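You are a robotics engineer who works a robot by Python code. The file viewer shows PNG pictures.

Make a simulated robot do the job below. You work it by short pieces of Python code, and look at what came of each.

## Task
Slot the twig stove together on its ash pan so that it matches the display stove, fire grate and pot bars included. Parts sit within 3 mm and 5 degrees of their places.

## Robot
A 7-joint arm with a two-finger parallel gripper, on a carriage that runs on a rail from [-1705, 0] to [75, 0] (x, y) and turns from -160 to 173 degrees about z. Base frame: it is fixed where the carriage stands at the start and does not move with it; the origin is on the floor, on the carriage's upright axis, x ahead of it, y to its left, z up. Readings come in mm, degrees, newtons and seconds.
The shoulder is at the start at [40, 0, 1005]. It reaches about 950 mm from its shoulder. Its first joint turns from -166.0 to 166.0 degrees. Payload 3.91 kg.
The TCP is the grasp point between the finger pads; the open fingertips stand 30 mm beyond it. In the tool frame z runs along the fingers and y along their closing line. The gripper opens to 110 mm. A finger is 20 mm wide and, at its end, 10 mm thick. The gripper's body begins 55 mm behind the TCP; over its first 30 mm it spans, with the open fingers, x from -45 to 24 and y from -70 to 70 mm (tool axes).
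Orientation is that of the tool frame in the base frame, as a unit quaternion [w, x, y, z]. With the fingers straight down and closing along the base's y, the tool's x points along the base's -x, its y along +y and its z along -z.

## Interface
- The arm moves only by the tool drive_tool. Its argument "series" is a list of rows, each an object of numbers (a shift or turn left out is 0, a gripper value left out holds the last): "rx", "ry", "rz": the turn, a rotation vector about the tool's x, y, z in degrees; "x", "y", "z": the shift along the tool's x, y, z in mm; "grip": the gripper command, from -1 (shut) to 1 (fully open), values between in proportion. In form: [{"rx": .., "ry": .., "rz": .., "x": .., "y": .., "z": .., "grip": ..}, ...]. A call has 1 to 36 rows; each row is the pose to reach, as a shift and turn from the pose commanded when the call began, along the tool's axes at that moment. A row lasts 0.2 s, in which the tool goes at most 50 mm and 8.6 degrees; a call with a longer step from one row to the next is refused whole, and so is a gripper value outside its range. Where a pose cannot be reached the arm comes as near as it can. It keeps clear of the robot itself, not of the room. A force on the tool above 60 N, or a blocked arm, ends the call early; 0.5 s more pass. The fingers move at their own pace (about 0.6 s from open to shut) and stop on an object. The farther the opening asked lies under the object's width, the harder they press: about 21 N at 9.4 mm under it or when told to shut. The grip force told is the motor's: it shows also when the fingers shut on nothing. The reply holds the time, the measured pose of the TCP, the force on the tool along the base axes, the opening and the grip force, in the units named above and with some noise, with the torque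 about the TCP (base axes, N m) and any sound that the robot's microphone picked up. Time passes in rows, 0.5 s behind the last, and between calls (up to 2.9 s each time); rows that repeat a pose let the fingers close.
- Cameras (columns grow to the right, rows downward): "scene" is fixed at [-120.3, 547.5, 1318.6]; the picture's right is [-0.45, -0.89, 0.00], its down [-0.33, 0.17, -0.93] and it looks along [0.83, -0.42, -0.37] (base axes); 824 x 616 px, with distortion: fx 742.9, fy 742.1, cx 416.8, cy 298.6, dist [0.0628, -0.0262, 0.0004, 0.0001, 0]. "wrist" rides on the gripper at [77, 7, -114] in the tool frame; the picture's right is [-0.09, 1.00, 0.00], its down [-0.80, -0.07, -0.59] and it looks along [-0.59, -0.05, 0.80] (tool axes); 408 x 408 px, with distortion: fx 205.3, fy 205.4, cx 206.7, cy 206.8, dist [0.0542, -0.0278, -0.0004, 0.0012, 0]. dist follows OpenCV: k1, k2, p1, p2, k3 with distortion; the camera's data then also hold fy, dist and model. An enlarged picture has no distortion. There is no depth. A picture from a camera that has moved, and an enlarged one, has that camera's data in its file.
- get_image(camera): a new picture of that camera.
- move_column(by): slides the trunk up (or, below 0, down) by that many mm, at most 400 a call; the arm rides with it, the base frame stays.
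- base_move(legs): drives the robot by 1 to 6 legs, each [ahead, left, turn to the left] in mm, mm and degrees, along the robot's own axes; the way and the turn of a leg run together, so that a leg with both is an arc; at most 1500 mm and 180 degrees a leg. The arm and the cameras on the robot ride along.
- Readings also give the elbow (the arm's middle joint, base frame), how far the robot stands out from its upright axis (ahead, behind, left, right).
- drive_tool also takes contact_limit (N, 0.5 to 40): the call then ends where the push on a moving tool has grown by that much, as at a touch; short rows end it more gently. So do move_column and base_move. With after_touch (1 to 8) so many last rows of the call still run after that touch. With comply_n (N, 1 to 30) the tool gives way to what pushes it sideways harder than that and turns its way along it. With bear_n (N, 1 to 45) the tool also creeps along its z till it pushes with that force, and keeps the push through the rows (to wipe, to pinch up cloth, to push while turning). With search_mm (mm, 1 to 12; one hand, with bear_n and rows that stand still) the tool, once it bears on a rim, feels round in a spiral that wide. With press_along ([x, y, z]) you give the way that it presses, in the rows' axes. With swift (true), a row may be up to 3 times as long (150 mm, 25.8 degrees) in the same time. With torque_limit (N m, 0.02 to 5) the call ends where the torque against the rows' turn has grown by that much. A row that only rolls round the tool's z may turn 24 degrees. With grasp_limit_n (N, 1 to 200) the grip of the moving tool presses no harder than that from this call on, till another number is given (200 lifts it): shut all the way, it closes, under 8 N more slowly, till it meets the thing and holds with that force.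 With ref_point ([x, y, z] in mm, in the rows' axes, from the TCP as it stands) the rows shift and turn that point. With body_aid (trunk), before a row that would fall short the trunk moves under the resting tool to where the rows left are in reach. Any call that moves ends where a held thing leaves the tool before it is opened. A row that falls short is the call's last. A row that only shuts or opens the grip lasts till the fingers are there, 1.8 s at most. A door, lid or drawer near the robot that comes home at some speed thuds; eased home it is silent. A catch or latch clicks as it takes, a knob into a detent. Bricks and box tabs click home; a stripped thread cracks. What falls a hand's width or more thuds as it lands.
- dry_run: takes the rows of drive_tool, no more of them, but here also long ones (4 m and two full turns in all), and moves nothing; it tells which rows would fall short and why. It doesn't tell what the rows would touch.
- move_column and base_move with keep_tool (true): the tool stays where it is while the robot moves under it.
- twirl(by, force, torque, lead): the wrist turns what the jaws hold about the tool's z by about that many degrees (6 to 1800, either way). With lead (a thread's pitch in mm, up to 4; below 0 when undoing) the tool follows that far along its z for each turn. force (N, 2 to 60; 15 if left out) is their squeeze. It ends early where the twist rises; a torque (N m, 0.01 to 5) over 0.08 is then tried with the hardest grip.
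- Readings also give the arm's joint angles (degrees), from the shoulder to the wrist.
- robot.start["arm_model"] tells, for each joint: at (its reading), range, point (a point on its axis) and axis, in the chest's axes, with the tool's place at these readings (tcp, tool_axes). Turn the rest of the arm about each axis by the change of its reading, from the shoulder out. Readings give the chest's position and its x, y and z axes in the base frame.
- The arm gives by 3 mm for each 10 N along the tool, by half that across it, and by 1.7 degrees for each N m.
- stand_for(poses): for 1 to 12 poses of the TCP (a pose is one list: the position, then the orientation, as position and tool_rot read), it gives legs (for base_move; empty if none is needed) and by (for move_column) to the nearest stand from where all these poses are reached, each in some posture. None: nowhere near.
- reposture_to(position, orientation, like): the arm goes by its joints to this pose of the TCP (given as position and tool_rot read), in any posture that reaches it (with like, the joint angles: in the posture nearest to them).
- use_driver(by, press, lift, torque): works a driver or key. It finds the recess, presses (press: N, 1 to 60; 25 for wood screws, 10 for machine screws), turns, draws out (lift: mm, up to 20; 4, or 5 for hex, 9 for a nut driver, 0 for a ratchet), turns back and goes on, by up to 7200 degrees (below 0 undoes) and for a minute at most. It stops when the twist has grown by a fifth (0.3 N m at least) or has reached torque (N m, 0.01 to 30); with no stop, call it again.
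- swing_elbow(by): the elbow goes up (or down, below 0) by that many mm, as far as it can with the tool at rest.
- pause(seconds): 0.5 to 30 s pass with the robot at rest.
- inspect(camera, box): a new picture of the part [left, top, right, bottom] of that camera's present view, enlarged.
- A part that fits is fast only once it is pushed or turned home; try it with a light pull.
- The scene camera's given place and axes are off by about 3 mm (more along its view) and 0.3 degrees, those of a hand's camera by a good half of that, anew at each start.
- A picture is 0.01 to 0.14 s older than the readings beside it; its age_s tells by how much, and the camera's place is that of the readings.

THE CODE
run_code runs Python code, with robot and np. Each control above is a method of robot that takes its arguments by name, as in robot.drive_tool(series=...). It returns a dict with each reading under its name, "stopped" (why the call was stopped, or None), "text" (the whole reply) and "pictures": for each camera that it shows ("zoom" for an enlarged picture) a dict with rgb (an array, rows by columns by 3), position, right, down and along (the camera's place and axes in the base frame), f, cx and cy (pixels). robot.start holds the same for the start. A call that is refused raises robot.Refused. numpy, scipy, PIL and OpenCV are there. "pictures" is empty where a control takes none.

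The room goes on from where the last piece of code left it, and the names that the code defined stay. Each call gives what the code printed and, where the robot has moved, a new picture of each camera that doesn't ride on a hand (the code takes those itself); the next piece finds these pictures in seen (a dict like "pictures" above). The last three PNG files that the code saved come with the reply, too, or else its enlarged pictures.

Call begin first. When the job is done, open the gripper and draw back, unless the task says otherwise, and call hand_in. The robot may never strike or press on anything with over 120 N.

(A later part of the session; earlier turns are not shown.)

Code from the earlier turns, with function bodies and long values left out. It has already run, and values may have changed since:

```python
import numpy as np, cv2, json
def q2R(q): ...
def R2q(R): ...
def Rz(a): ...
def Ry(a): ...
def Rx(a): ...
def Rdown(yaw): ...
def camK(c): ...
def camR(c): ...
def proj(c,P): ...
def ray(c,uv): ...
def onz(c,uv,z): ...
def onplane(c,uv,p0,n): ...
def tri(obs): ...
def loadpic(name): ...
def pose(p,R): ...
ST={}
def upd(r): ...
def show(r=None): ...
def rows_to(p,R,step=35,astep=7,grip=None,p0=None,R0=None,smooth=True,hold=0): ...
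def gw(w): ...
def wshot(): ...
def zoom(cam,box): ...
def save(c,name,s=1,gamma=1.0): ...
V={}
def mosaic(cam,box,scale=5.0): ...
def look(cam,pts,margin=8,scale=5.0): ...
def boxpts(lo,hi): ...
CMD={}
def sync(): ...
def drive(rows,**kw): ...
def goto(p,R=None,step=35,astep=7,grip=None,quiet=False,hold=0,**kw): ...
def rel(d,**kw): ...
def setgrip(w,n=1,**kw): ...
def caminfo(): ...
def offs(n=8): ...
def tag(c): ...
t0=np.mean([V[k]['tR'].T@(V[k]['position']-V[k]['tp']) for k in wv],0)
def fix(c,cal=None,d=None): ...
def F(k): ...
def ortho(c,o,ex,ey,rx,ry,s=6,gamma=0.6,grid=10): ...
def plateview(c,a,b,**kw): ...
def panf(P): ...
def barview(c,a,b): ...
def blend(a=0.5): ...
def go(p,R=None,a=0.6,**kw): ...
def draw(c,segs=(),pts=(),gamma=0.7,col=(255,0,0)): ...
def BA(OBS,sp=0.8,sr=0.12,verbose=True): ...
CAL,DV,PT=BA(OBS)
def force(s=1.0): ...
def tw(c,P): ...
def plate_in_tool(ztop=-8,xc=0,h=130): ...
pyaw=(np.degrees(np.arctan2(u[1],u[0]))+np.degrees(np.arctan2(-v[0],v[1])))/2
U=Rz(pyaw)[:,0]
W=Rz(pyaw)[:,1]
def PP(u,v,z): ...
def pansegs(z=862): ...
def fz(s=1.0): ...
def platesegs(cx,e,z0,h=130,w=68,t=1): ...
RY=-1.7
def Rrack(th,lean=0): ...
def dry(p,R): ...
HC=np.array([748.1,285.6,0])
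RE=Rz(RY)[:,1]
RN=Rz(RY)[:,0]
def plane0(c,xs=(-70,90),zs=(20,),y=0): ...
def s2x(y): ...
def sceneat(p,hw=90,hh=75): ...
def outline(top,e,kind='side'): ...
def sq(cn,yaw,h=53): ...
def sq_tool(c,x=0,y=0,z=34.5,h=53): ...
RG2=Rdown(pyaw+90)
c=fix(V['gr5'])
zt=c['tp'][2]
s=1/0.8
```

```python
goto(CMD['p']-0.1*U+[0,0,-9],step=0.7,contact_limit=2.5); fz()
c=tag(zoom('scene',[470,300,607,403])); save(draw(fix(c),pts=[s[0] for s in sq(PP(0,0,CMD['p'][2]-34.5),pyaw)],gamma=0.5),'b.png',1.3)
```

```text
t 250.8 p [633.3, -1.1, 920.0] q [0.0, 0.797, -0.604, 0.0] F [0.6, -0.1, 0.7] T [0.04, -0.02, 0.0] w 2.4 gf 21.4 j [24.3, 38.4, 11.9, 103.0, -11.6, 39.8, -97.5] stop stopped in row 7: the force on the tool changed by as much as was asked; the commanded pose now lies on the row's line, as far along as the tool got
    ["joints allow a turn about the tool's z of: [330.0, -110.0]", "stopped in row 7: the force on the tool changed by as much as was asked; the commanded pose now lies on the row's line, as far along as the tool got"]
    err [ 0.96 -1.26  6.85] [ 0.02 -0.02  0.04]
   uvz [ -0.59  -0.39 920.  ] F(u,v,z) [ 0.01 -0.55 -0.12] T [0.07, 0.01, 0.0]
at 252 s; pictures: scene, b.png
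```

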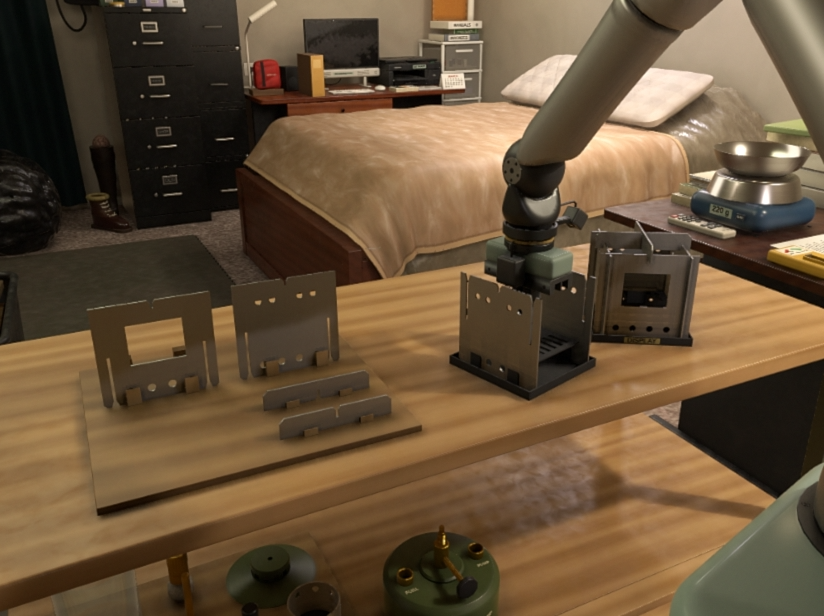

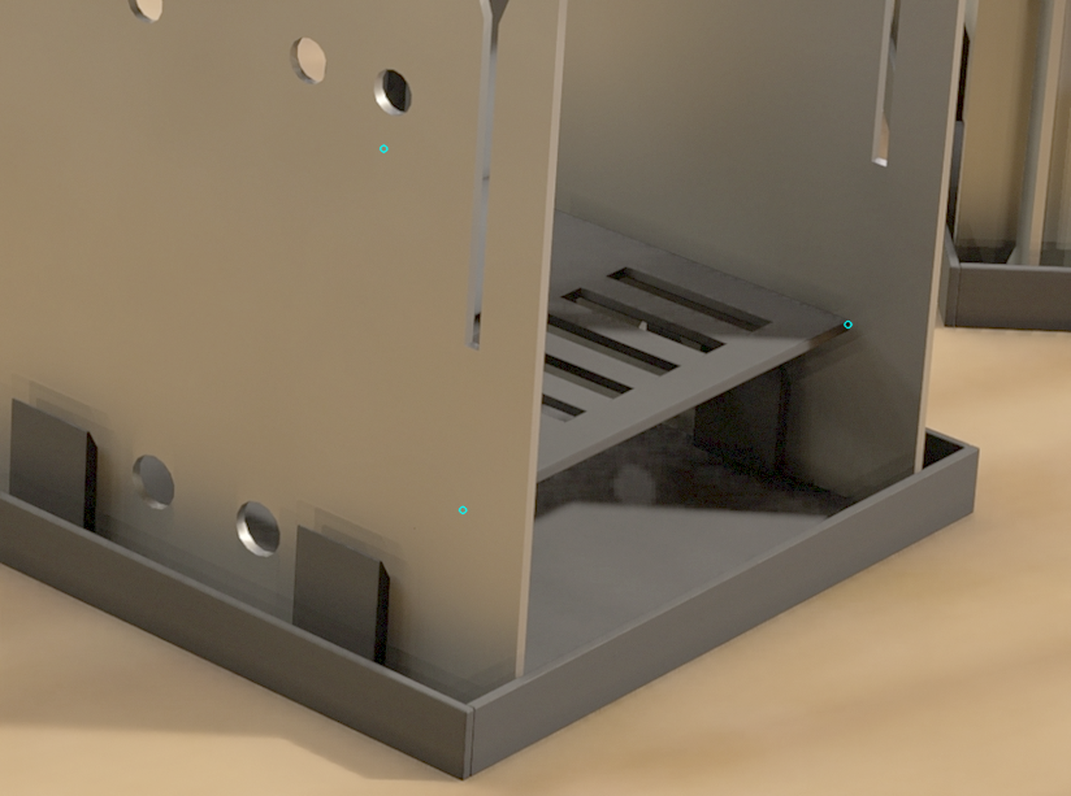

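```python
goto(CMD['p']+[0,0,-0.3],step=0.3); fz()
setgrip(7); setgrip(20)
goto(CMD['p']+[0,0,125],step=12,contact_limit=4); blend(0.4)
go(PP(0,0,1075),RG2,a=0.3,quiet=True)
go(PP(60,0,1075),Rdown(pyaw),a=0.3)
c=tag(mosaic('wrist',[70,0,330,200],4)); V['j3']=c
save(draw(fix(c),segs=pansegs()+platesegs(PP(0,-55,0),U,852)+platesegs(PP(0,55,0),U,852)+sq(PP(0,0,886),pyaw),gamma=0.6),'a.png')
```

```text
t 252.0 p [633.3, -1.1, 920.0] q [0.001, 0.797, -0.604, -0.001] F [-0.5, -0.8, -0.9] T [0.08, -0.04, 0.01] w 2.4 gf 21.0 j [24.3, 38.4, 11.9, 103.0, -11.6, 39.8, -97.5] stop None
    ["joints allow a turn about the tool's z of: [330.0, -110.0]"]
    err [0.  0.  0.3] [-0.02  0.16  0.  ]
   uvz [ -0.59  -0.39 920.  ] F(u,v,z) [-0.18  0.06 -0.17] T [0.05, 0.02, 0.04]
t 253.6 p [633.7, -1.2, 919.9] q [0.0, 0.797, -0.604, 0.0] F [-0.29, 0.18, -0.18] T [-0.02, -0.01, -0.01] w 6.7 gf 0.0 j [24.4, 38.4, 12.0, 103.1, -11.6, 39.8, -97.6] stop None
    ["joints allow a turn about the tool's z of: [330.0, -110.0]"]
t 254.6 p [633.7, -1.3, 919.8] q [-0.001, 0.797, -0.604, 0.003] F [-0.13, -0.32, 0.12] T [0.02, -0.01, -0.01] w 19.9 gf 0.1 j [24.3, 38.2, 11.8, 103.4, -11.8, 39.3, -97.4] stop None
    ["joints allow a turn about the tool's z of: [330.0, -110.0]"]
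t 260.1 p [632.0, -1.5, 1045.9] q [-0.001, 0.797, -0.604, 0.003] F [-0.1, 0.4, 0.1] T [0.02, 0.02, -0.02] w 19.9 gf 0.2 j [26.7, 26.9, 14.8, 99.1, -8.3, 54.8, -100.1] stop None
    ["joints allow a turn about the tool's z of: [330.0, -110.0]"]
    err [-1.3 -0.4  1.2] [-0.12 -0.34  0.  ]
t 264.3 p [692.1, 15.5, 1074.5] q [-0.001, -0.137, 0.991, 0.0] F [-0.1, 0.1, -0.5] T [0.0, 0.03, -0.04] w 19.9 gf 0.0 j [11.3, 32.8, -3.3, 82.9, 2.0, 64.5, -16.5] stop None
    ["joints allow a turn about the tool's z of: [220.0, -190.0]"]
    err [ 0.56 -0.1  -0.5 ] [-0.02  0.11  0.11]
at 264 s; pictures: scene, a.png
```

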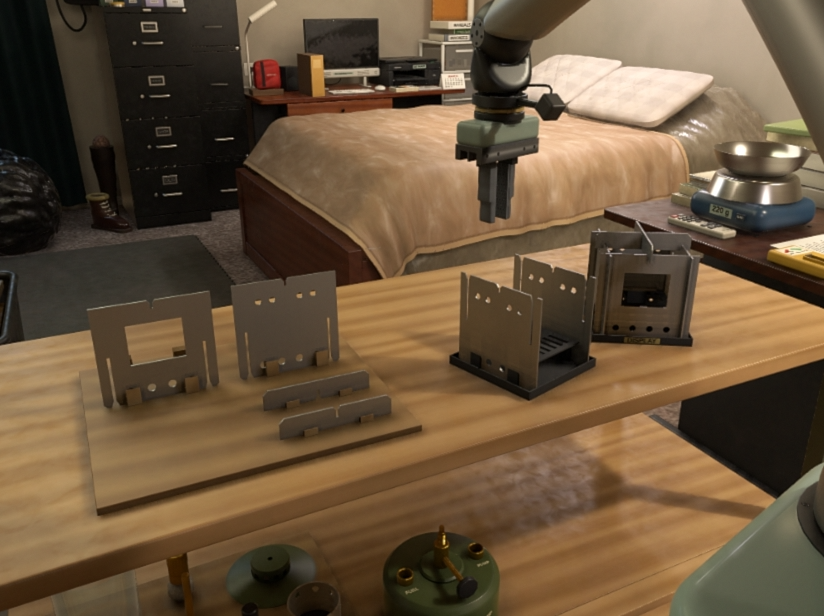

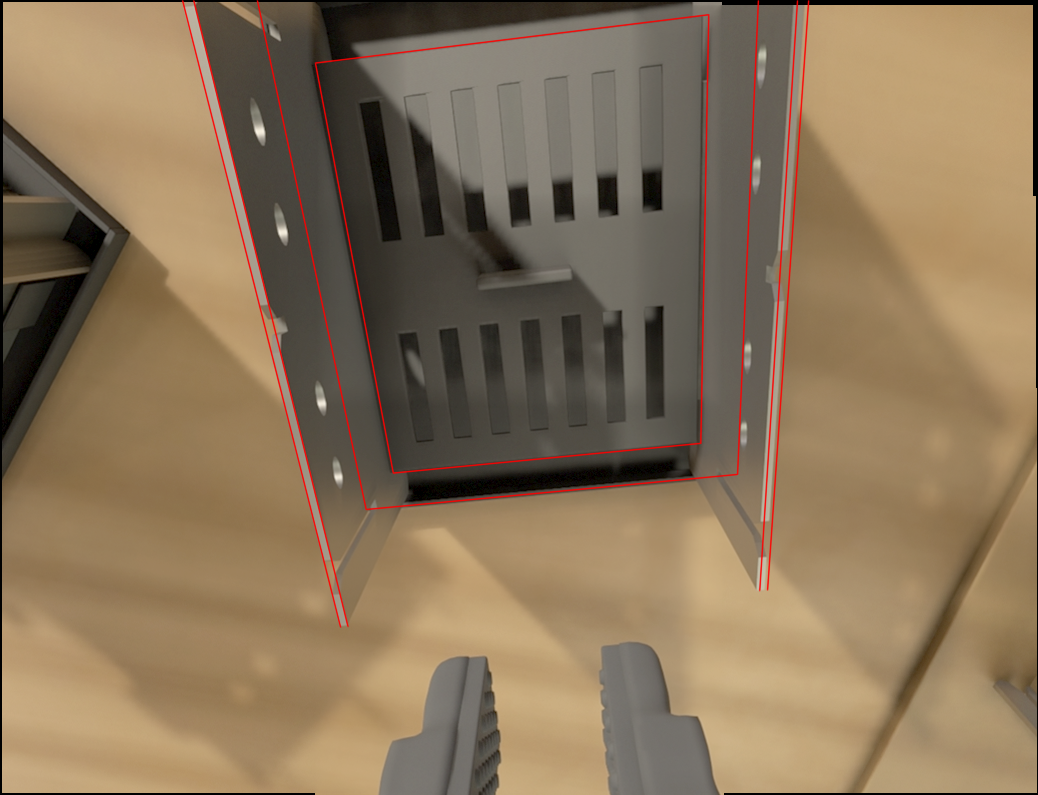

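```python
c=tag(zoom('scene',[215,250,365,390])); V['sb']=c
RS=Rdown(RY-90)
BP=HC+RE*9
save(draw(fix(c),segs=outline(BP-RN+[0,0,988],RE)),'b.png')
go([BP[0],BP[1],1080],RS,a=0.3,grip=gw(26))
go([BP[0],BP[1],1032],RS,a=0.3,step=15)
c=tag(mosaic('wrist',[150,20,270,235],4)); V['b1']=c
save(draw(fix(c),segs=platesegs(BP,RE,858)),'a.png')
```

```text
t 268.5 p [747.6, 294.4, 1081.3] q [-0.003, 0.718, 0.696, 0.002] F [-0.6, -0.1, -0.2] T [-0.03, -0.01, -0.01] w 25.8 gf 0.1 j [-17.6, 56.3, -21.6, 41.6, 18.2, 84.3, 109.3] stop None
    ["joints allow a turn about the tool's z of: [70.0, -300.0]"]
    err [-0.77 -0.2   1.3 ] [ 0.41  0.08 -0.08]
t 270.2 p [750.5, 294.2, 1030.3] q [-0.003, 0.718, 0.696, 0.002] F [0.2, 0.1, -0.2] T [0.0, -0.02, -0.04] w 25.8 gf 0.1 j [-18.2, 57.6, -21.1, 47.0, 18.5, 77.8, 108.3] stop None
    ["joints allow a turn about the tool's z of: [70.0, -300.0]"]
    err [ 2.13 -0.4  -1.7 ] [ 0.41  0.08 -0.08]
at 270 s; pictures: scene, b.png, a.png
```

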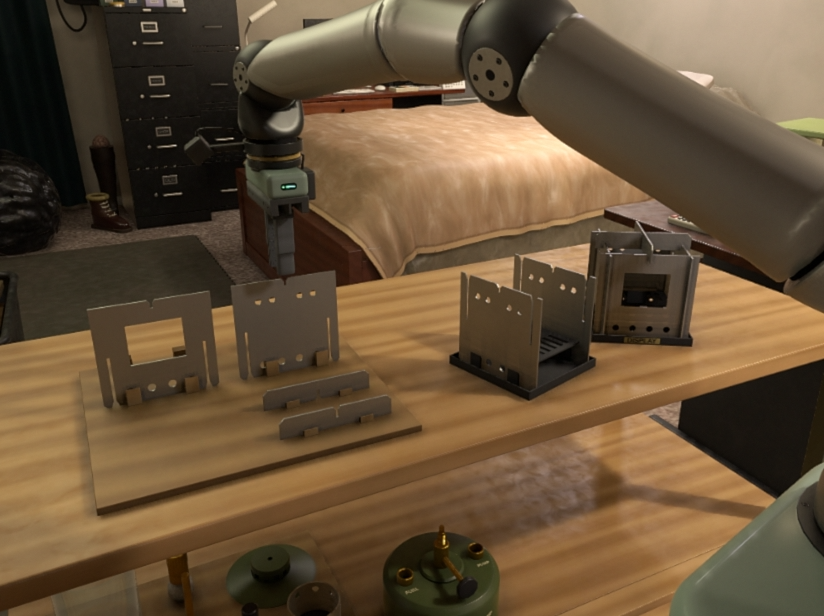

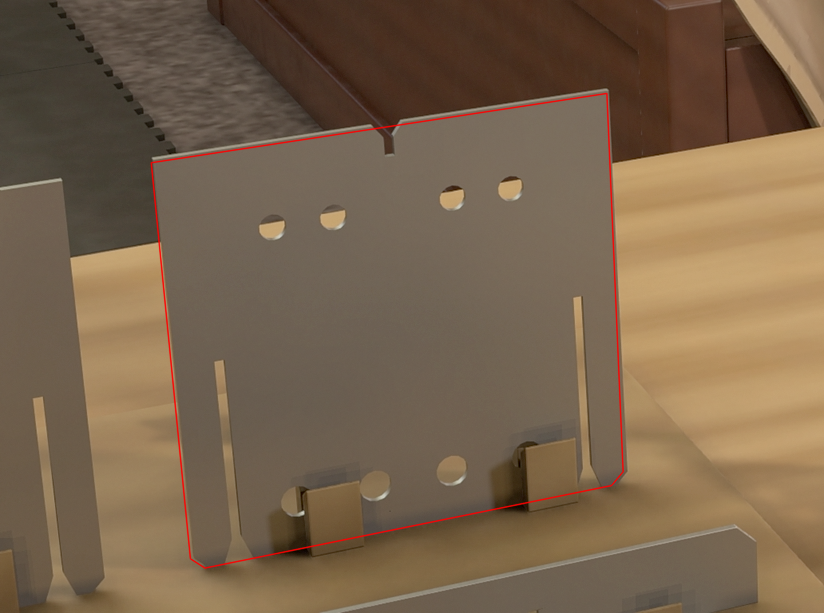

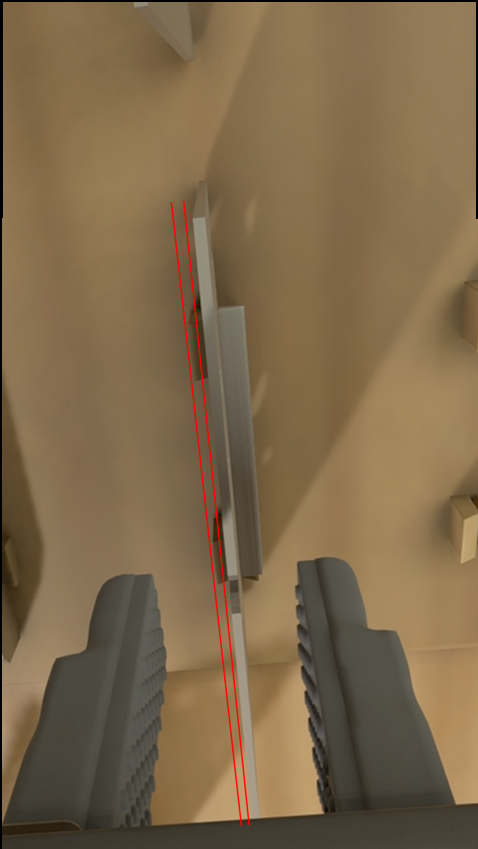

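```python
def toolcam(c):
    d=dict(c); d['tp']=np.zeros(3); d['tR']=np.eye(3); return fix(d)
def intool(c,uv,z): return onz(toolcam(c),uv,z)
c=V['b1']
print('top near corner',intool(c,[[193,218],[205,217]],1031.5-988),'notch',intool(c,[[234,575],[237,613]],43.5),'far',intool(c,[[248,820],[258,818]],43.5))
print('foot',intool(c,[[199,181],[206,181]],1031.5-862))
print('cam pos from pic',c['position']-c['tR']@t0, CMD['p'])
```

```text
top near corner [[65.42  0.09 43.5 ]
 [65.37  2.06 43.5 ]] notch [[ 1.49  1.27 43.5 ]
 [-7.47  1.14 43.5 ]] far [[-67.81  -1.11  43.5 ]
 [-67.35   1.52  43.5 ]]
foot [[ 64.69  -2.12 169.5 ]
 [ 64.51  -0.12 169.5 ]]
cam pos from pic [ 748.61  294.21 1031.3 ] [ 749.01  294.48 1031.49]
at 270 s; pictures: none, as the robot has not moved
```

```python
go([BP[0],BP[1],980],RS,a=0.25,step=10,contact_limit=5)
c=tag(mosaic('wrist',[150,20,270,235],4)); V['b2']=c; save(c,'a.png',1,0.7)
print('cam pos from pic',c['position']-c['tR']@t0, CMD['p'])
c=tag(zoom('scene',[215,250,365,390])); V['sb2']=c
fp=tw(c,[[10,-23,30],[-10,-23,30],[10,-13,30],[-10,-13,30]])
save(draw(fix(c),segs=outline(BP-RN+[0,0,988],RE),pts=fp),'b.png',1.3)
```

```text
t 272.8 p [748.3, 294.4, 979.4] q [0.001, 0.718, 0.697, 0.001] F [-0.6, -0.2, 1.1] T [-0.06, 0.0, -0.04] w 25.8 gf 0.0 j [-18.8, 59.8, -20.7, 51.1, 18.7, 71.7, 107.8] stop None
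    ["joints allow a turn about the tool's z of: [70.0, -300.0]"]
    err [-0.07 -0.2  -0.6 ] [-0.   -0.16 -0.  ]
cam pos from pic [746.9  296.87 979.31] [748.35 294.55 979.85]
at 273 s; pictures: scene, a.png, b.png
```

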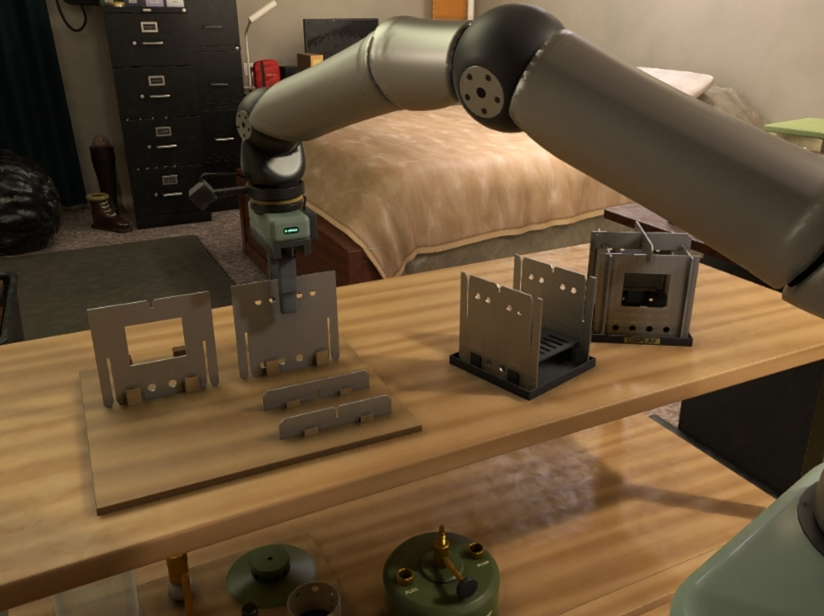

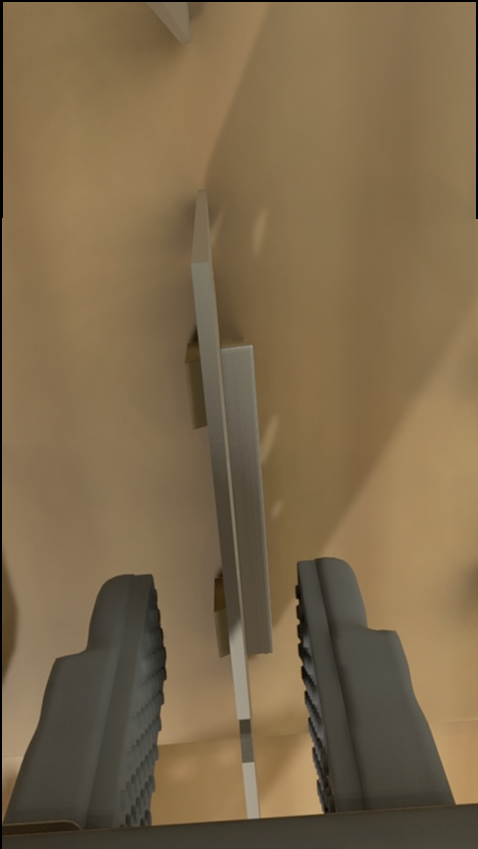

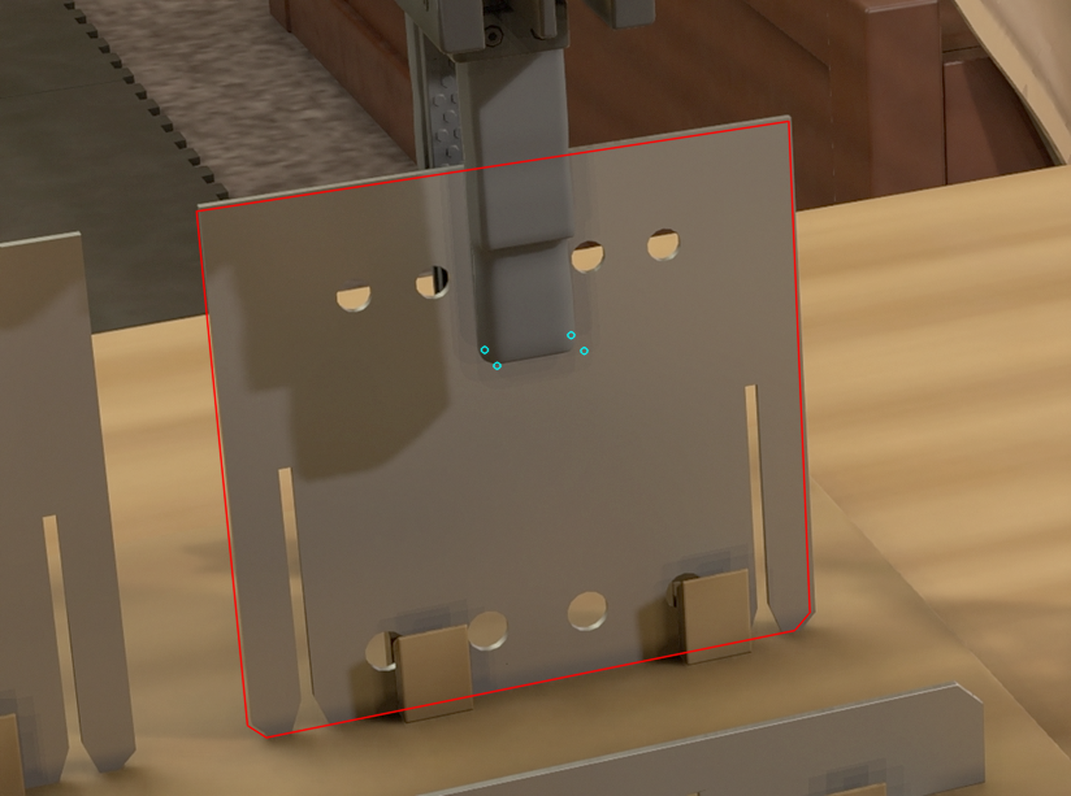

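```python
print('top near corner',intool(V['b2'],[[191,263],[210,262]],-8),'notch',intool(V['b2'],[[244,719],[248,762]],-8),'foot',intool(V['b2'],[[197,191],[206,190]],118))
goto(CMD['p']-2.5*RE-0.3*RN,step=2)
setgrip(10); setgrip(0); print(force(2),ST['r']['torque'])
goto(CMD['p']+[0,0,30],step=6,contact_limit=10); print(force(1.5),ST['r']['torque'])
goto(CMD['p']+[0,0,125],step=25); blend(0.25)
c=tag(mosaic('wrist',[160,20,260,235],4)); V['b3']=c
save(draw(fix(c),pts=tw(c,plate_in_tool())[:4]),'a.png')
c=sceneat(ST['p']+[0,0,-55]); V['sb3']=c
save(draw(fix(c),pts=tw(c,plate_in_tool())[1::2]),'b.png')
```

```text
top near corner [[65.01  1.4  -8.  ]
 [64.91  3.56 -8.  ]] notch [[ 1.    2.34 -8.  ]
 [-7.8   2.31 -8.  ]] foot [[ 65.08  -1.28 118.  ]
 [ 65.09   0.86 118.  ]]
t 273.9 p [747.9, 292.7, 979.9] q [0.001, 0.718, 0.696, 0.001] F [0.4, 0.5, -0.8] T [-0.01, 0.02, -0.03] w 25.8 gf 0.0 j [-18.7, 59.6, -20.8, 51.6, 18.6, 71.4, 107.6] stop None
    ["joints allow a turn about the tool's z of: [70.0, -300.0]"]
    err [-0.08  0.64  0.05] [-0.   -0.12 -0.08]
t 274.5 p [747.9, 292.7, 979.9] q [0.001, 0.718, 0.697, 0.001] F [-0.32, -0.02, -0.15] T [0.04, -0.01, 0.01] w 9.9 gf 0.0 j [-18.7, 59.6, -20.8, 51.6, 18.6, 71.4, 107.6] stop None
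    ["joints allow a turn about the tool's z of: [70.0, -300.0]"]
t 275.1 p [747.8, 292.7, 980.0] q [0.0, 0.718, 0.696, 0.0] F [-0.25, 0.17, 0.22] T [0.05, 0.03, 0.03] w 1.8 gf 20.9 j [-18.7, 59.6, -20.7, 51.6, 18.7, 71.5, 107.6] stop None
    ["joints allow a turn about the tool's z of: [70.0, -300.0]"]
[-0.22  0.14  0.19] [-0.12, 0.03, -0.03]
t 279.1 p [747.4, 292.3, 1010.4] q [0.002, 0.718, 0.696, 0.0] F [-0.2, -0.9, -2.8] T [0.01, -0.01, 0.03] w 1.8 gf 20.9 j [-18.7, 57.9, -21.0, 50.1, 18.2, 74.6, 108.0] stop None
    ["joints allow a turn about the tool's z of: [70.0, -300.0]"]
    err [-0.58  0.24  0.55] [-0.16 -0.12 -0.08]
[ 0.01  0.06 -2.47] [-0.01, 0.02, 0.0]
t 282.5 p [748.1, 292.7, 1136.7] q [0.001, 0.718, 0.697, 0.001] F [0.5, -0.3, -3.0] T [0.0, -0.01, 0.01] w 1.8 gf 20.5 j [-15.7, 57.0, -21.2, 30.7, 17.5, 93.8, 110.8] stop None
    ["joints allow a turn about the tool's z of: [60.0, -290.0]"]
    err [0.12 0.64 1.85] [-0.   -0.12 -0.  ]
at 282 s; pictures: scene, a.png, b.png
```

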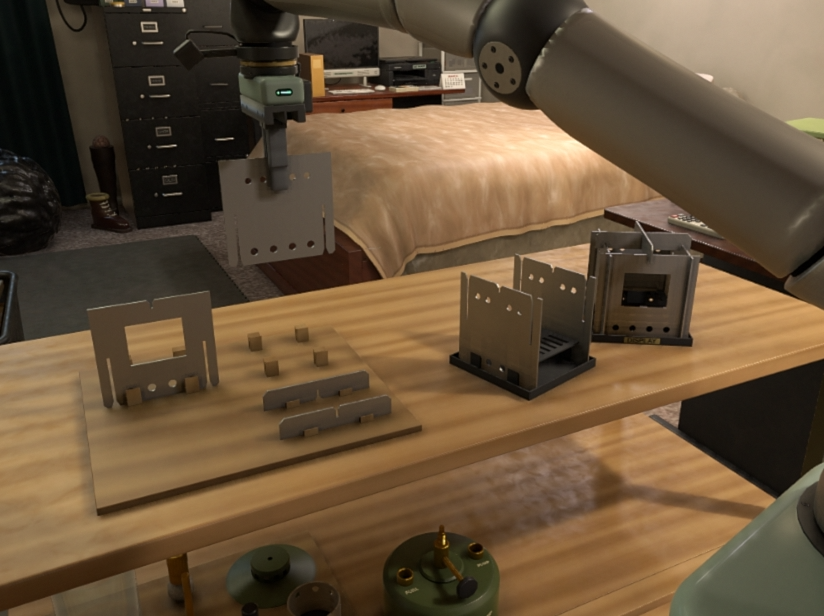

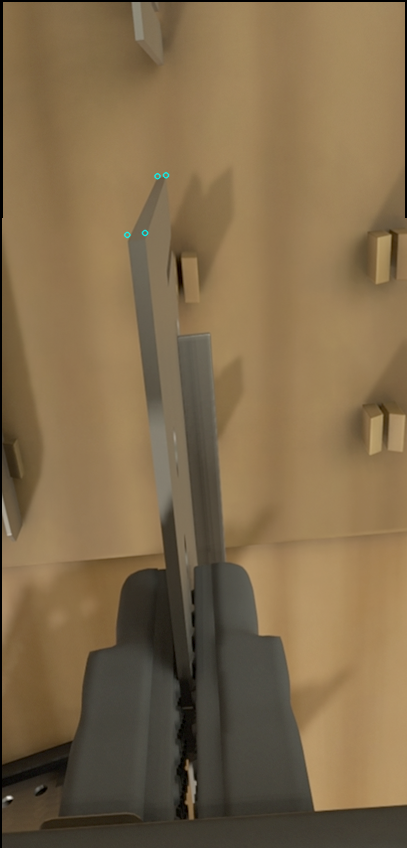

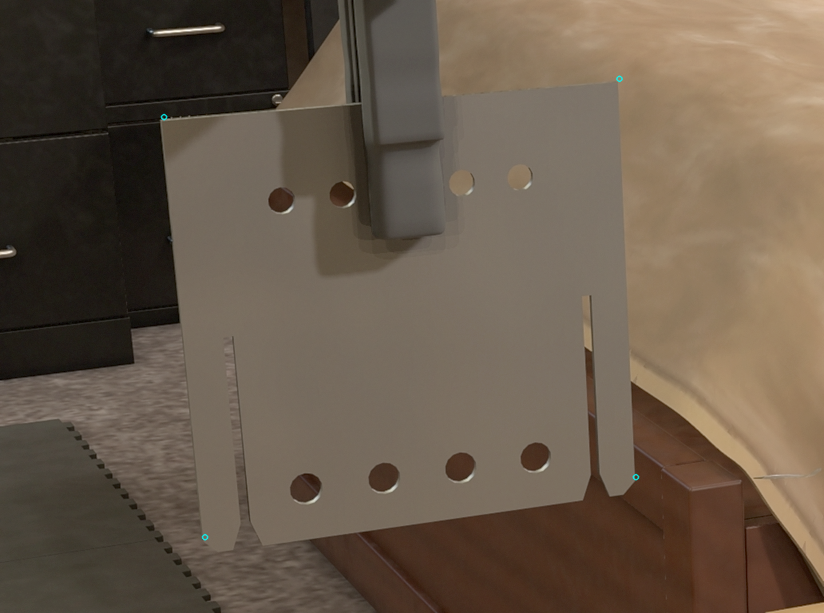

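```python
go([700,150,1140],Rdown(5),a=0.25,step=30,astep=6)
RB=Rdown(pyaw+90)
go(PP(55,0,1140),RB,a=0.3,step=30,astep=6)
go(PP(55,0,1122),RB,a=0.3,step=8)
go(PP(55,0,1109),RB,a=0.25,step=5,contact_limit=3)
c=tag(mosaic('wrist',[130,0,380,200],4)); V['b4']=c
slotpts=[PP(su*55+d,sv*55,982) for su in(-1,1) for sv in (-1,1) for d in (-4.3,4.3)]
save(draw(fix(c),segs=pansegs()+platesegs(PP(0,-55,0),U,852)+platesegs(PP(0,55,0),U,852),pts=slotpts,gamma=0.6),'a.png')
c=tag(zoom('scene',[440,205,577,308])); V['sb4']=c
save(draw(fix(c),segs=outline(PP(54,0,1117),W),pts=slotpts,gamma=0.6),'b.png',1.4)
```

```text
t 286.9 p [698.1, 151.0, 1140.7] q [-0.001, -0.042, 0.999, -0.001] F [0.2, 0.0, -2.0] T [-0.01, -0.05, -0.01] w 1.8 gf 21.3 j [-2.8, 34.2, -5.5, 70.1, 3.1, 76.0, 6.8] stop None
    ["joints allow a turn about the tool's z of: [190.0, -200.0]"]
    err [-1.9  1.   0.7] [-0.12  0.11 -0.19]
t 291.3 p [686.4, 14.6, 1139.6] q [0.001, 0.796, -0.605, 0.0] F [-0.2, -0.2, -3.6] T [-0.01, -0.03, 0.04] w 1.8 gf 21.4 j [20.6, 29.5, 10.6, 78.3, -5.5, 72.8, -101.1] stop None
    ["joints allow a turn about the tool's z of: [310.0, -80.0]"]
    err [-0.33  0.35 -0.4 ] [-0.09  0.07 -0.1 ]
t 292.7 p [688.5, 13.8, 1121.4] q [0.001, 0.795, -0.606, 0.0] F [-0.4, 0.2, -2.6] T [-0.02, 0.02, 0.03] w 1.8 gf 20.7 j [20.7, 30.2, 10.6, 80.1, -5.6, 70.3, -100.9] stop None
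    ["joints allow a turn about the tool's z of: [310.0, -100.0]"]
    err [ 1.77 -0.45 -0.6 ] [-0.09  0.07 -0.26]
t 294.2 p [685.7, 16.0, 1110.2] q [0.0, 0.798, -0.602, 0.0] F [0.5, 0.0, -2.2] T [-0.01, -0.01, 0.0] w 1.8 gf 20.9 j [20.7, 30.6, 10.6, 81.5, -5.8, 68.4, -101.2] stop None
    ["joints allow a turn about the tool's z of: [310.0, -100.0]"]
    err [-1.03  1.75  1.2 ] [0.   0.   0.31]
at 294 s; pictures: scene, a.png, b.png
```

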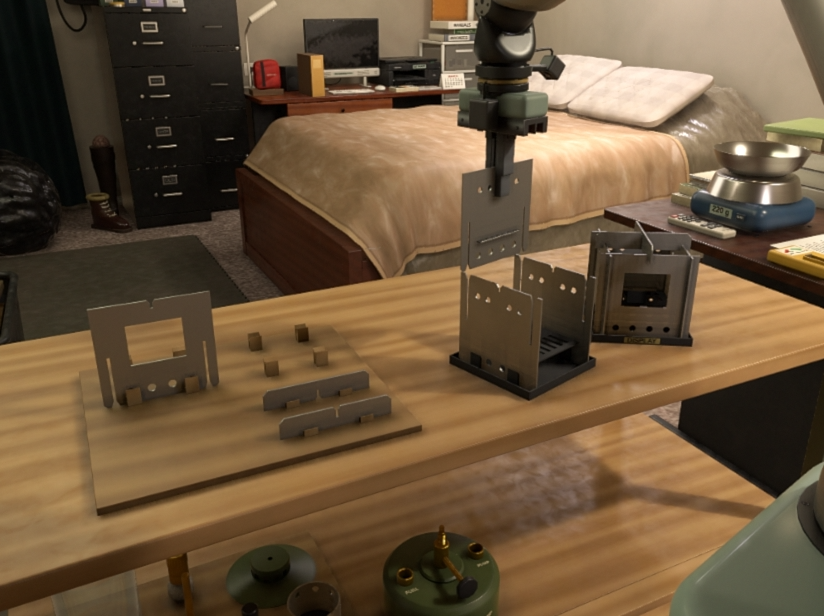

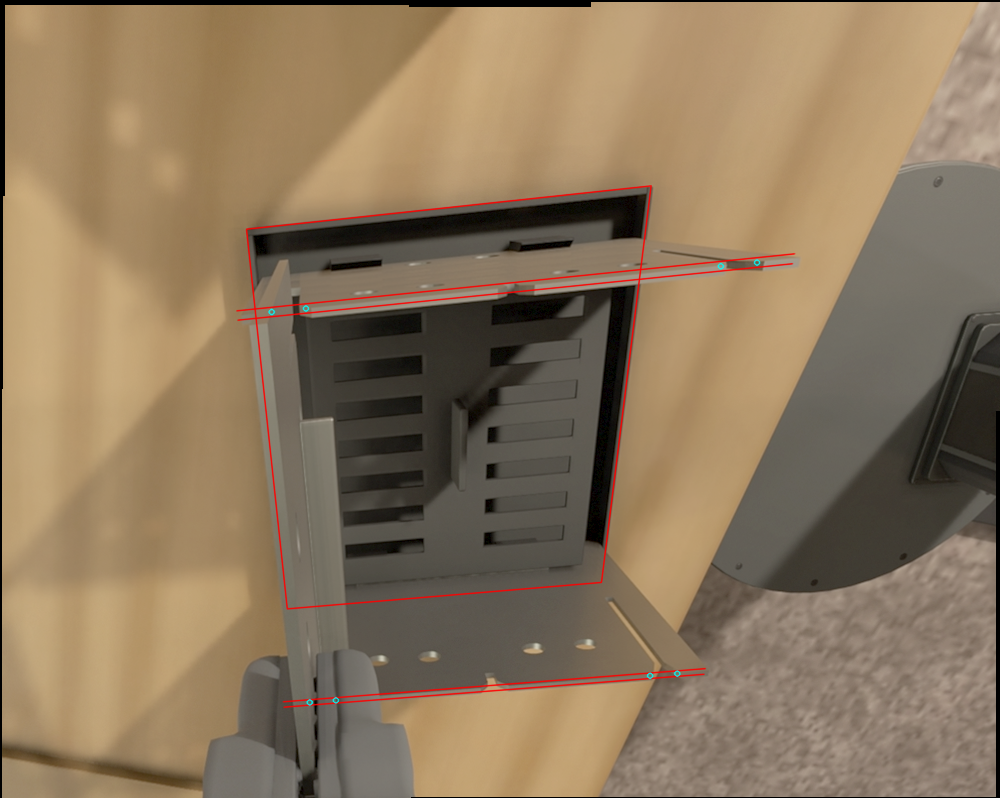

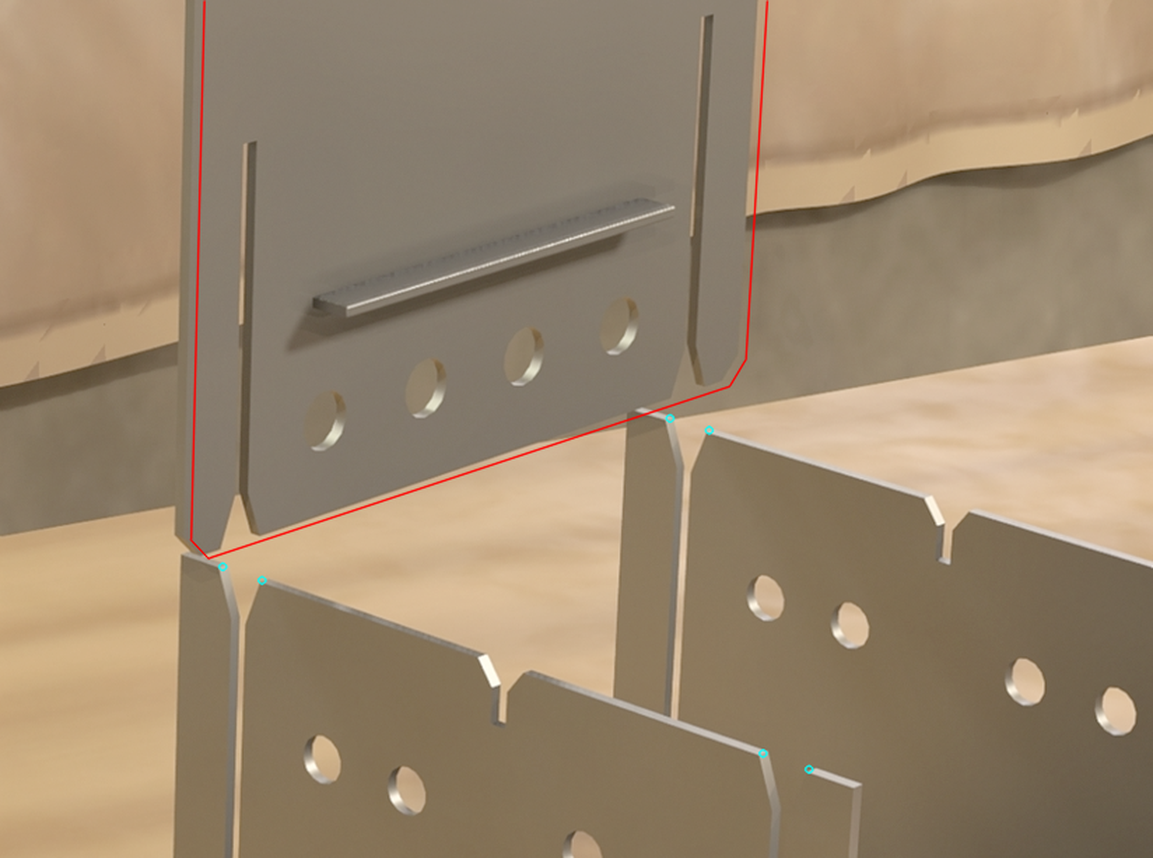

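```python
c=V['b4']; z=127.5
print('S1 notch',intool(c,[[516,291]],z),'S1 end',intool(c,[[798,257],[797,266]],z),'S2 notch',intool(c,[[492,688]],z),'S2 end',intool(c,[[705,671]],z))
print('pan',intool(c,[[247,229],[651,186]],z+120))
```

```text
S1 notch [[ 55.8   56.06 127.5 ]] S1 end [[ 56.53 123.52 127.5 ]
 [ 54.7  123.74 127.5 ]] S2 notch [[-53.09  54.35 127.5 ]] S2 end [[-53.35 122.03 127.5 ]]
pan [[ 72.6  -15.4  247.5 ]
 [ 71.77 125.43 247.5 ]]
at 294 s; pictures: none, as the robot has not moved
```

```python
goto(CMD['p']-1.4*W+[0,0,-3],Rz(-0.45)@CMD['R'],step=1.5,contact_limit=3); fz()
r=goto(CMD['p']+[0,0,-20],step=1.5,contact_limit=3); fz()
if not r['stopped']:
    r=goto(CMD['p']+[0,0,-30],step=3,contact_limit=4); fz()
c=tag(zoom('scene',[440,205,610,400])); save(c,'b.png',1.4,0.6)
```

```text
t 295.6 p [687.1, 13.2, 1106.8] q [0.001, 0.795, -0.606, -0.001] F [0.1, -0.7, -1.7] T [0.01, 0.01, 0.03] w 1.8 gf 20.6 j [20.8, 30.8, 10.5, 81.6, -5.8, 68.1, -100.9] stop None
    ["joints allow a turn about the tool's z of: [310.0, -100.0]"]
    err [ 0.25 -0.14  0.5 ] [-0.02  0.16  0.11]
   uvz [  55.17   -1.14 1107.  ] F(u,v,z) [ 0.16  0.1  -2.69] T [-0.03, -0.01, 0.0]
t 300.4 p [686.8, 13.2, 1086.4] q [0.001, 0.795, -0.606, -0.001] F [0.2, -0.3, -2.2] T [0.03, -0.01, 0.03] w 1.8 gf 21.2 j [20.8, 31.8, 10.4, 83.4, -6.0, 65.4, -100.7] stop None
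    ["joints allow a turn about the tool's z of: [310.0, -100.0]"]
    err [-0.05 -0.14  0.1 ] [-0.02  0.16  0.11]
   uvz [  54.79   -1.03 1086.6 ] F(u,v,z) [-0.11  0.1  -2.5 ] T [-0.01, -0.01, 0.01]
t 304.3 p [687.6, 13.6, 1056.2] q [0.001, 0.795, -0.606, -0.001] F [-0.2, -0.4, -2.2] T [0.0, 0.03, -0.02] w 1.8 gf 20.8 j [20.8, 33.5, 10.2, 85.5, -6.4, 61.6, -100.4] stop None
    ["joints allow a turn about the tool's z of: [310.0, -100.0]"]
    err [ 0.75  0.26 -0.1 ] [-0.02  0.16  0.11]
   uvz [  55.66   -0.86 1056.5 ] F(u,v,z) [-0.2   0.11 -2.48] T [0.02, 0.03, -0.04]
at 305 s; pictures: scene, b.png
```

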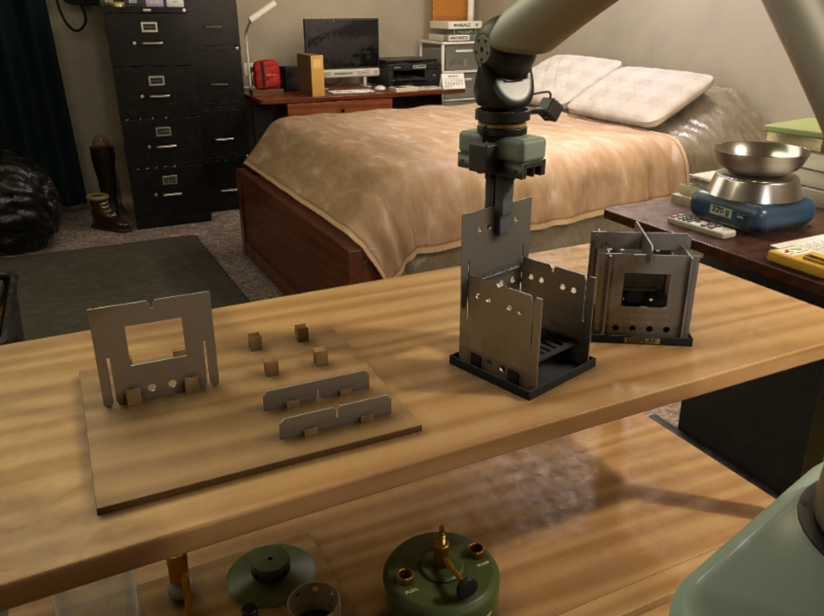

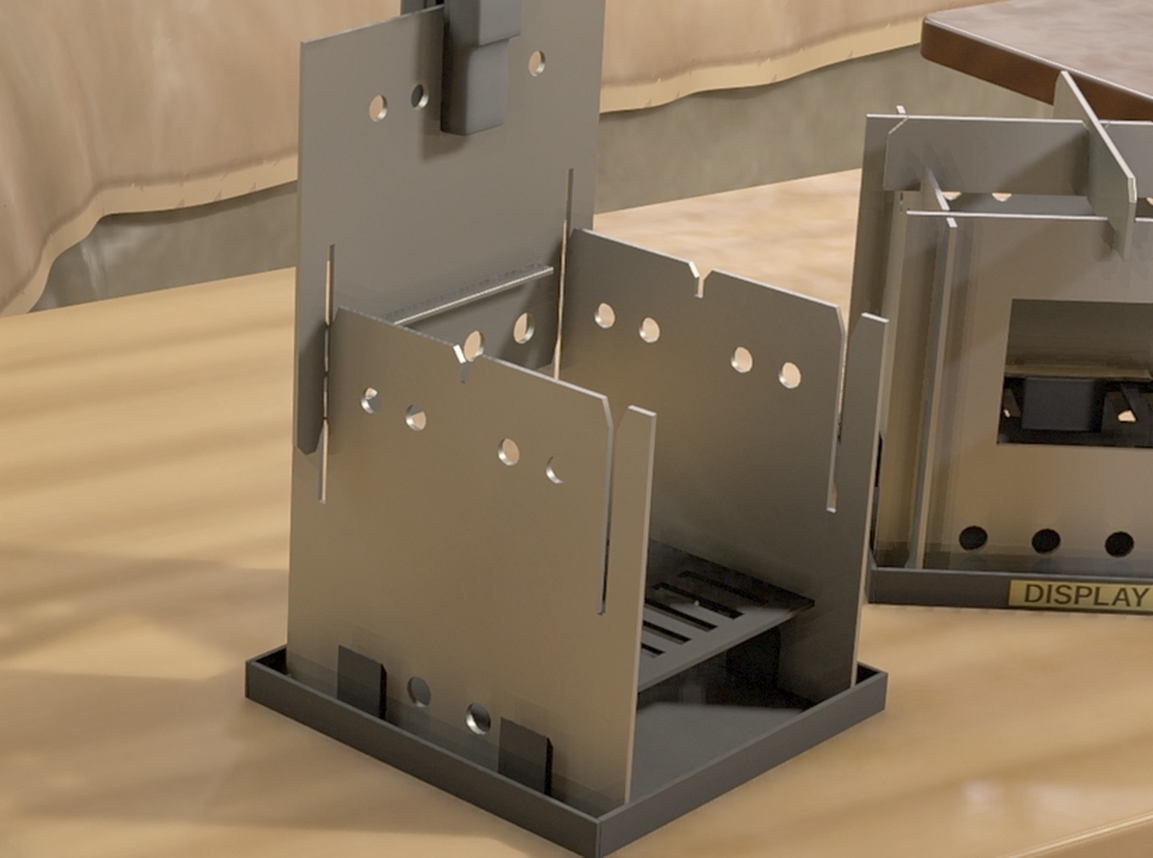

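```python
for dz,st in ((-28,2),(-28,2),(-21,2),(-9,0.7)):
    r=goto(CMD['p']+[0,0,dz],step=st,contact_limit=4,quiet=True); f=fz()
    if r['stopped']: break
c=tag(zoom('scene',[440,230,610,400])); save(draw(fix(c),segs=outline(PP(54,0,982),W),gamma=0.6),'b.png',1.4)
```

```text
uvz [  54.64   -1.19 1028.6 ] F(u,v,z) [-0.27  0.36 -2.55] T [0.0, -0.01, 0.04]
   uvz [  56.05   -0.97 1000.7 ] F(u,v,z) [-0.32  0.38 -2.92] T [0.06, 0.03, 0.0]
   uvz [ 54.92  -0.55 980.  ] F(u,v,z) [-0.41  0.1  -2.81] T [0.0, 0.05, 0.02]
t 321.8 p [687.3, 13.0, 975.3] q [0.0, 0.795, -0.606, -0.001] F [-0.3, 0.3, -2.3] T [0.02, 0.01, -0.01] w 1.8 gf 20.8 j [20.4, 39.5, 9.6, 89.6, -7.7, 51.6, -99.4] stop stopped in row 14: the force on the tool changed by as much as was asked; the commanded pose now lies on the row's line, as far along as the tool got
    ["joints allow a turn about the tool's z of: [320.0, -110.0]", "stopped in row 14: the force on the tool changed by as much as was asked; the commanded pose now lies on the row's line, as far along as the tool got"]
    err [ 0.45 -0.34  5.  ] [0.07 0.09 0.11]
   uvz [ 55.31  -1.38 975.3 ] F(u,v,z) [-0.15  0.35 -2.45] T [-0.02, 0.02, 0.06]
at 323 s; pictures: scene, b.png
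```

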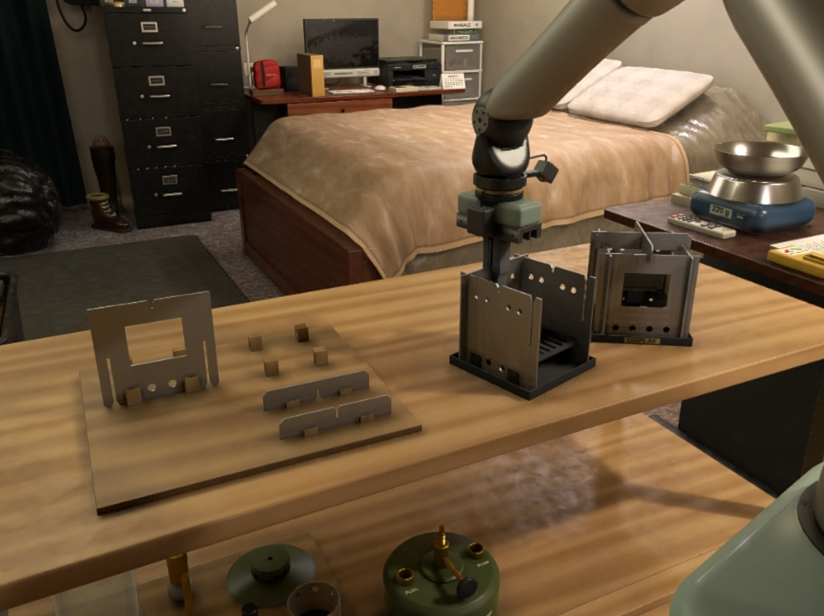

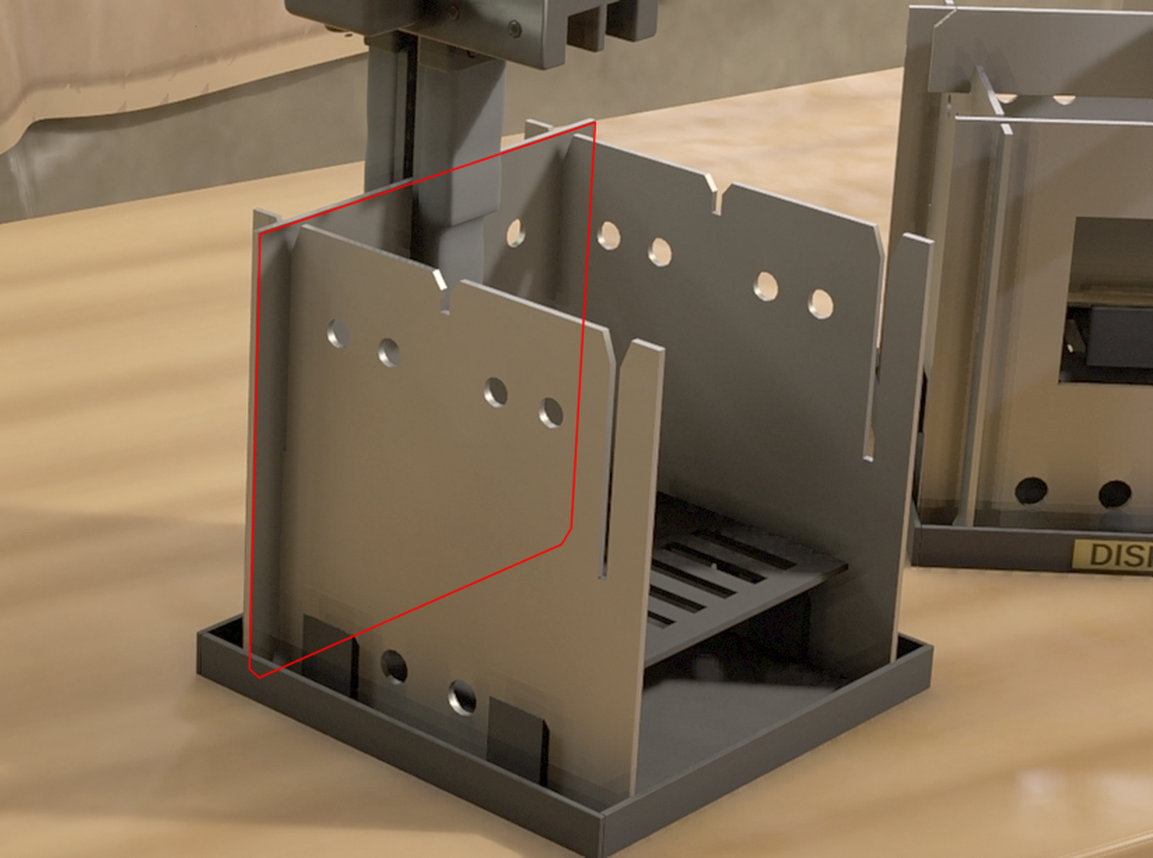

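```python
goto(CMD['p']+[0,0,-0.7],step=0.7,quiet=True); fz()
setgrip(6); setgrip(24)
goto(CMD['p']+[0,0,100],step=15,contact_limit=4); blend(0.3)
go([690,200,1090],Rdown(5),a=0.3,quiet=True)
DC=HC+RE*170.3; print(DC)
go([DC[0]-0.3,DC[1]-15,1060],Rrack(30),a=0.3,step=25,astep=6)
go([DC[0]-0.3,DC[1]-10,1028],Rrack(30),a=0.3,step=10)
c=tag(mosaic('wrist',[150,20,270,235],4)); V['o1']=c
save(draw(fix(c),segs=platesegs(DC,RE,858),pts=[PT['doorL'],PT['doorR']]),'a.png')
```

```text
uvz [ 55.26  -1.58 975.2 ] F(u,v,z) [-0.16 -0.62 -0.15] T [0.02, 0.01, 0.03]
t 325.4 p [687.5, 14.1, 972.9] q [0.0, 0.795, -0.606, -0.001] F [-0.44, 0.12, -0.12] T [0.01, -0.01, -0.04] w 5.8 gf 0.1 j [20.5, 39.6, 9.7, 89.6, -7.7, 51.5, -99.5] stop None
    ["joints allow a turn about the tool's z of: [320.0, -110.0]"]
t 326.1 p [687.2, 14.3, 973.0] q [-0.001, 0.795, -0.607, 0.002] F [-0.11, 0.29, -0.29] T [-0.02, 0.0, 0.02] w 23.5 gf 0.1 j [20.4, 39.4, 9.6, 89.9, -7.9, 51.1, -99.3] stop None
    ["joints allow a turn about the tool's z of: [320.0, -110.0]"]
t 330.7 p [687.0, 12.8, 1072.6] q [-0.001, 0.795, -0.607, 0.002] F [0.4, -0.1, -0.4] T [0.02, 0.03, 0.0] w 23.5 gf 0.0 j [21.1, 32.5, 10.9, 84.7, -6.6, 63.3, -100.2] stop None
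    ["joints allow a turn about the tool's z of: [310.0, -100.0]"]
    err [-0.3 -0.2 -2. ] [-0.12 -0.34 -0.09]
[753.15 455.83   0.  ]
t 339.0 p [753.3, 440.0, 1059.3] q [-0.178, 0.694, 0.674, 0.183] F [-0.1, -0.1, 0.2] T [0.03, 0.03, 0.0] w 23.5 gf 0.0 j [-16.4, 62.8, -10.4, 34.8, 37.3, 71.1, 109.7] stop None
    ["joints allow a turn about the tool's z of: [60.0, -290.0]"]
    err [ 0.45 -0.83 -0.7 ] [-0.43  0.03  0.03]
t 340.8 p [751.7, 445.7, 1027.7] q [-0.18, 0.692, 0.674, 0.187] F [0.9, 0.0, -0.3] T [0.01, -0.01, 0.02] w 23.5 gf 0.1 j [-16.6, 63.8, -9.5, 38.0, 37.9, 67.0, 107.4] stop None
    ["joints allow a turn about the tool's z of: [70.0, -290.0]"]
    err [-1.15 -0.13 -0.3 ] [ 0.07 -0.17  0.14]
at 341 s; pictures: scene, a.png
```

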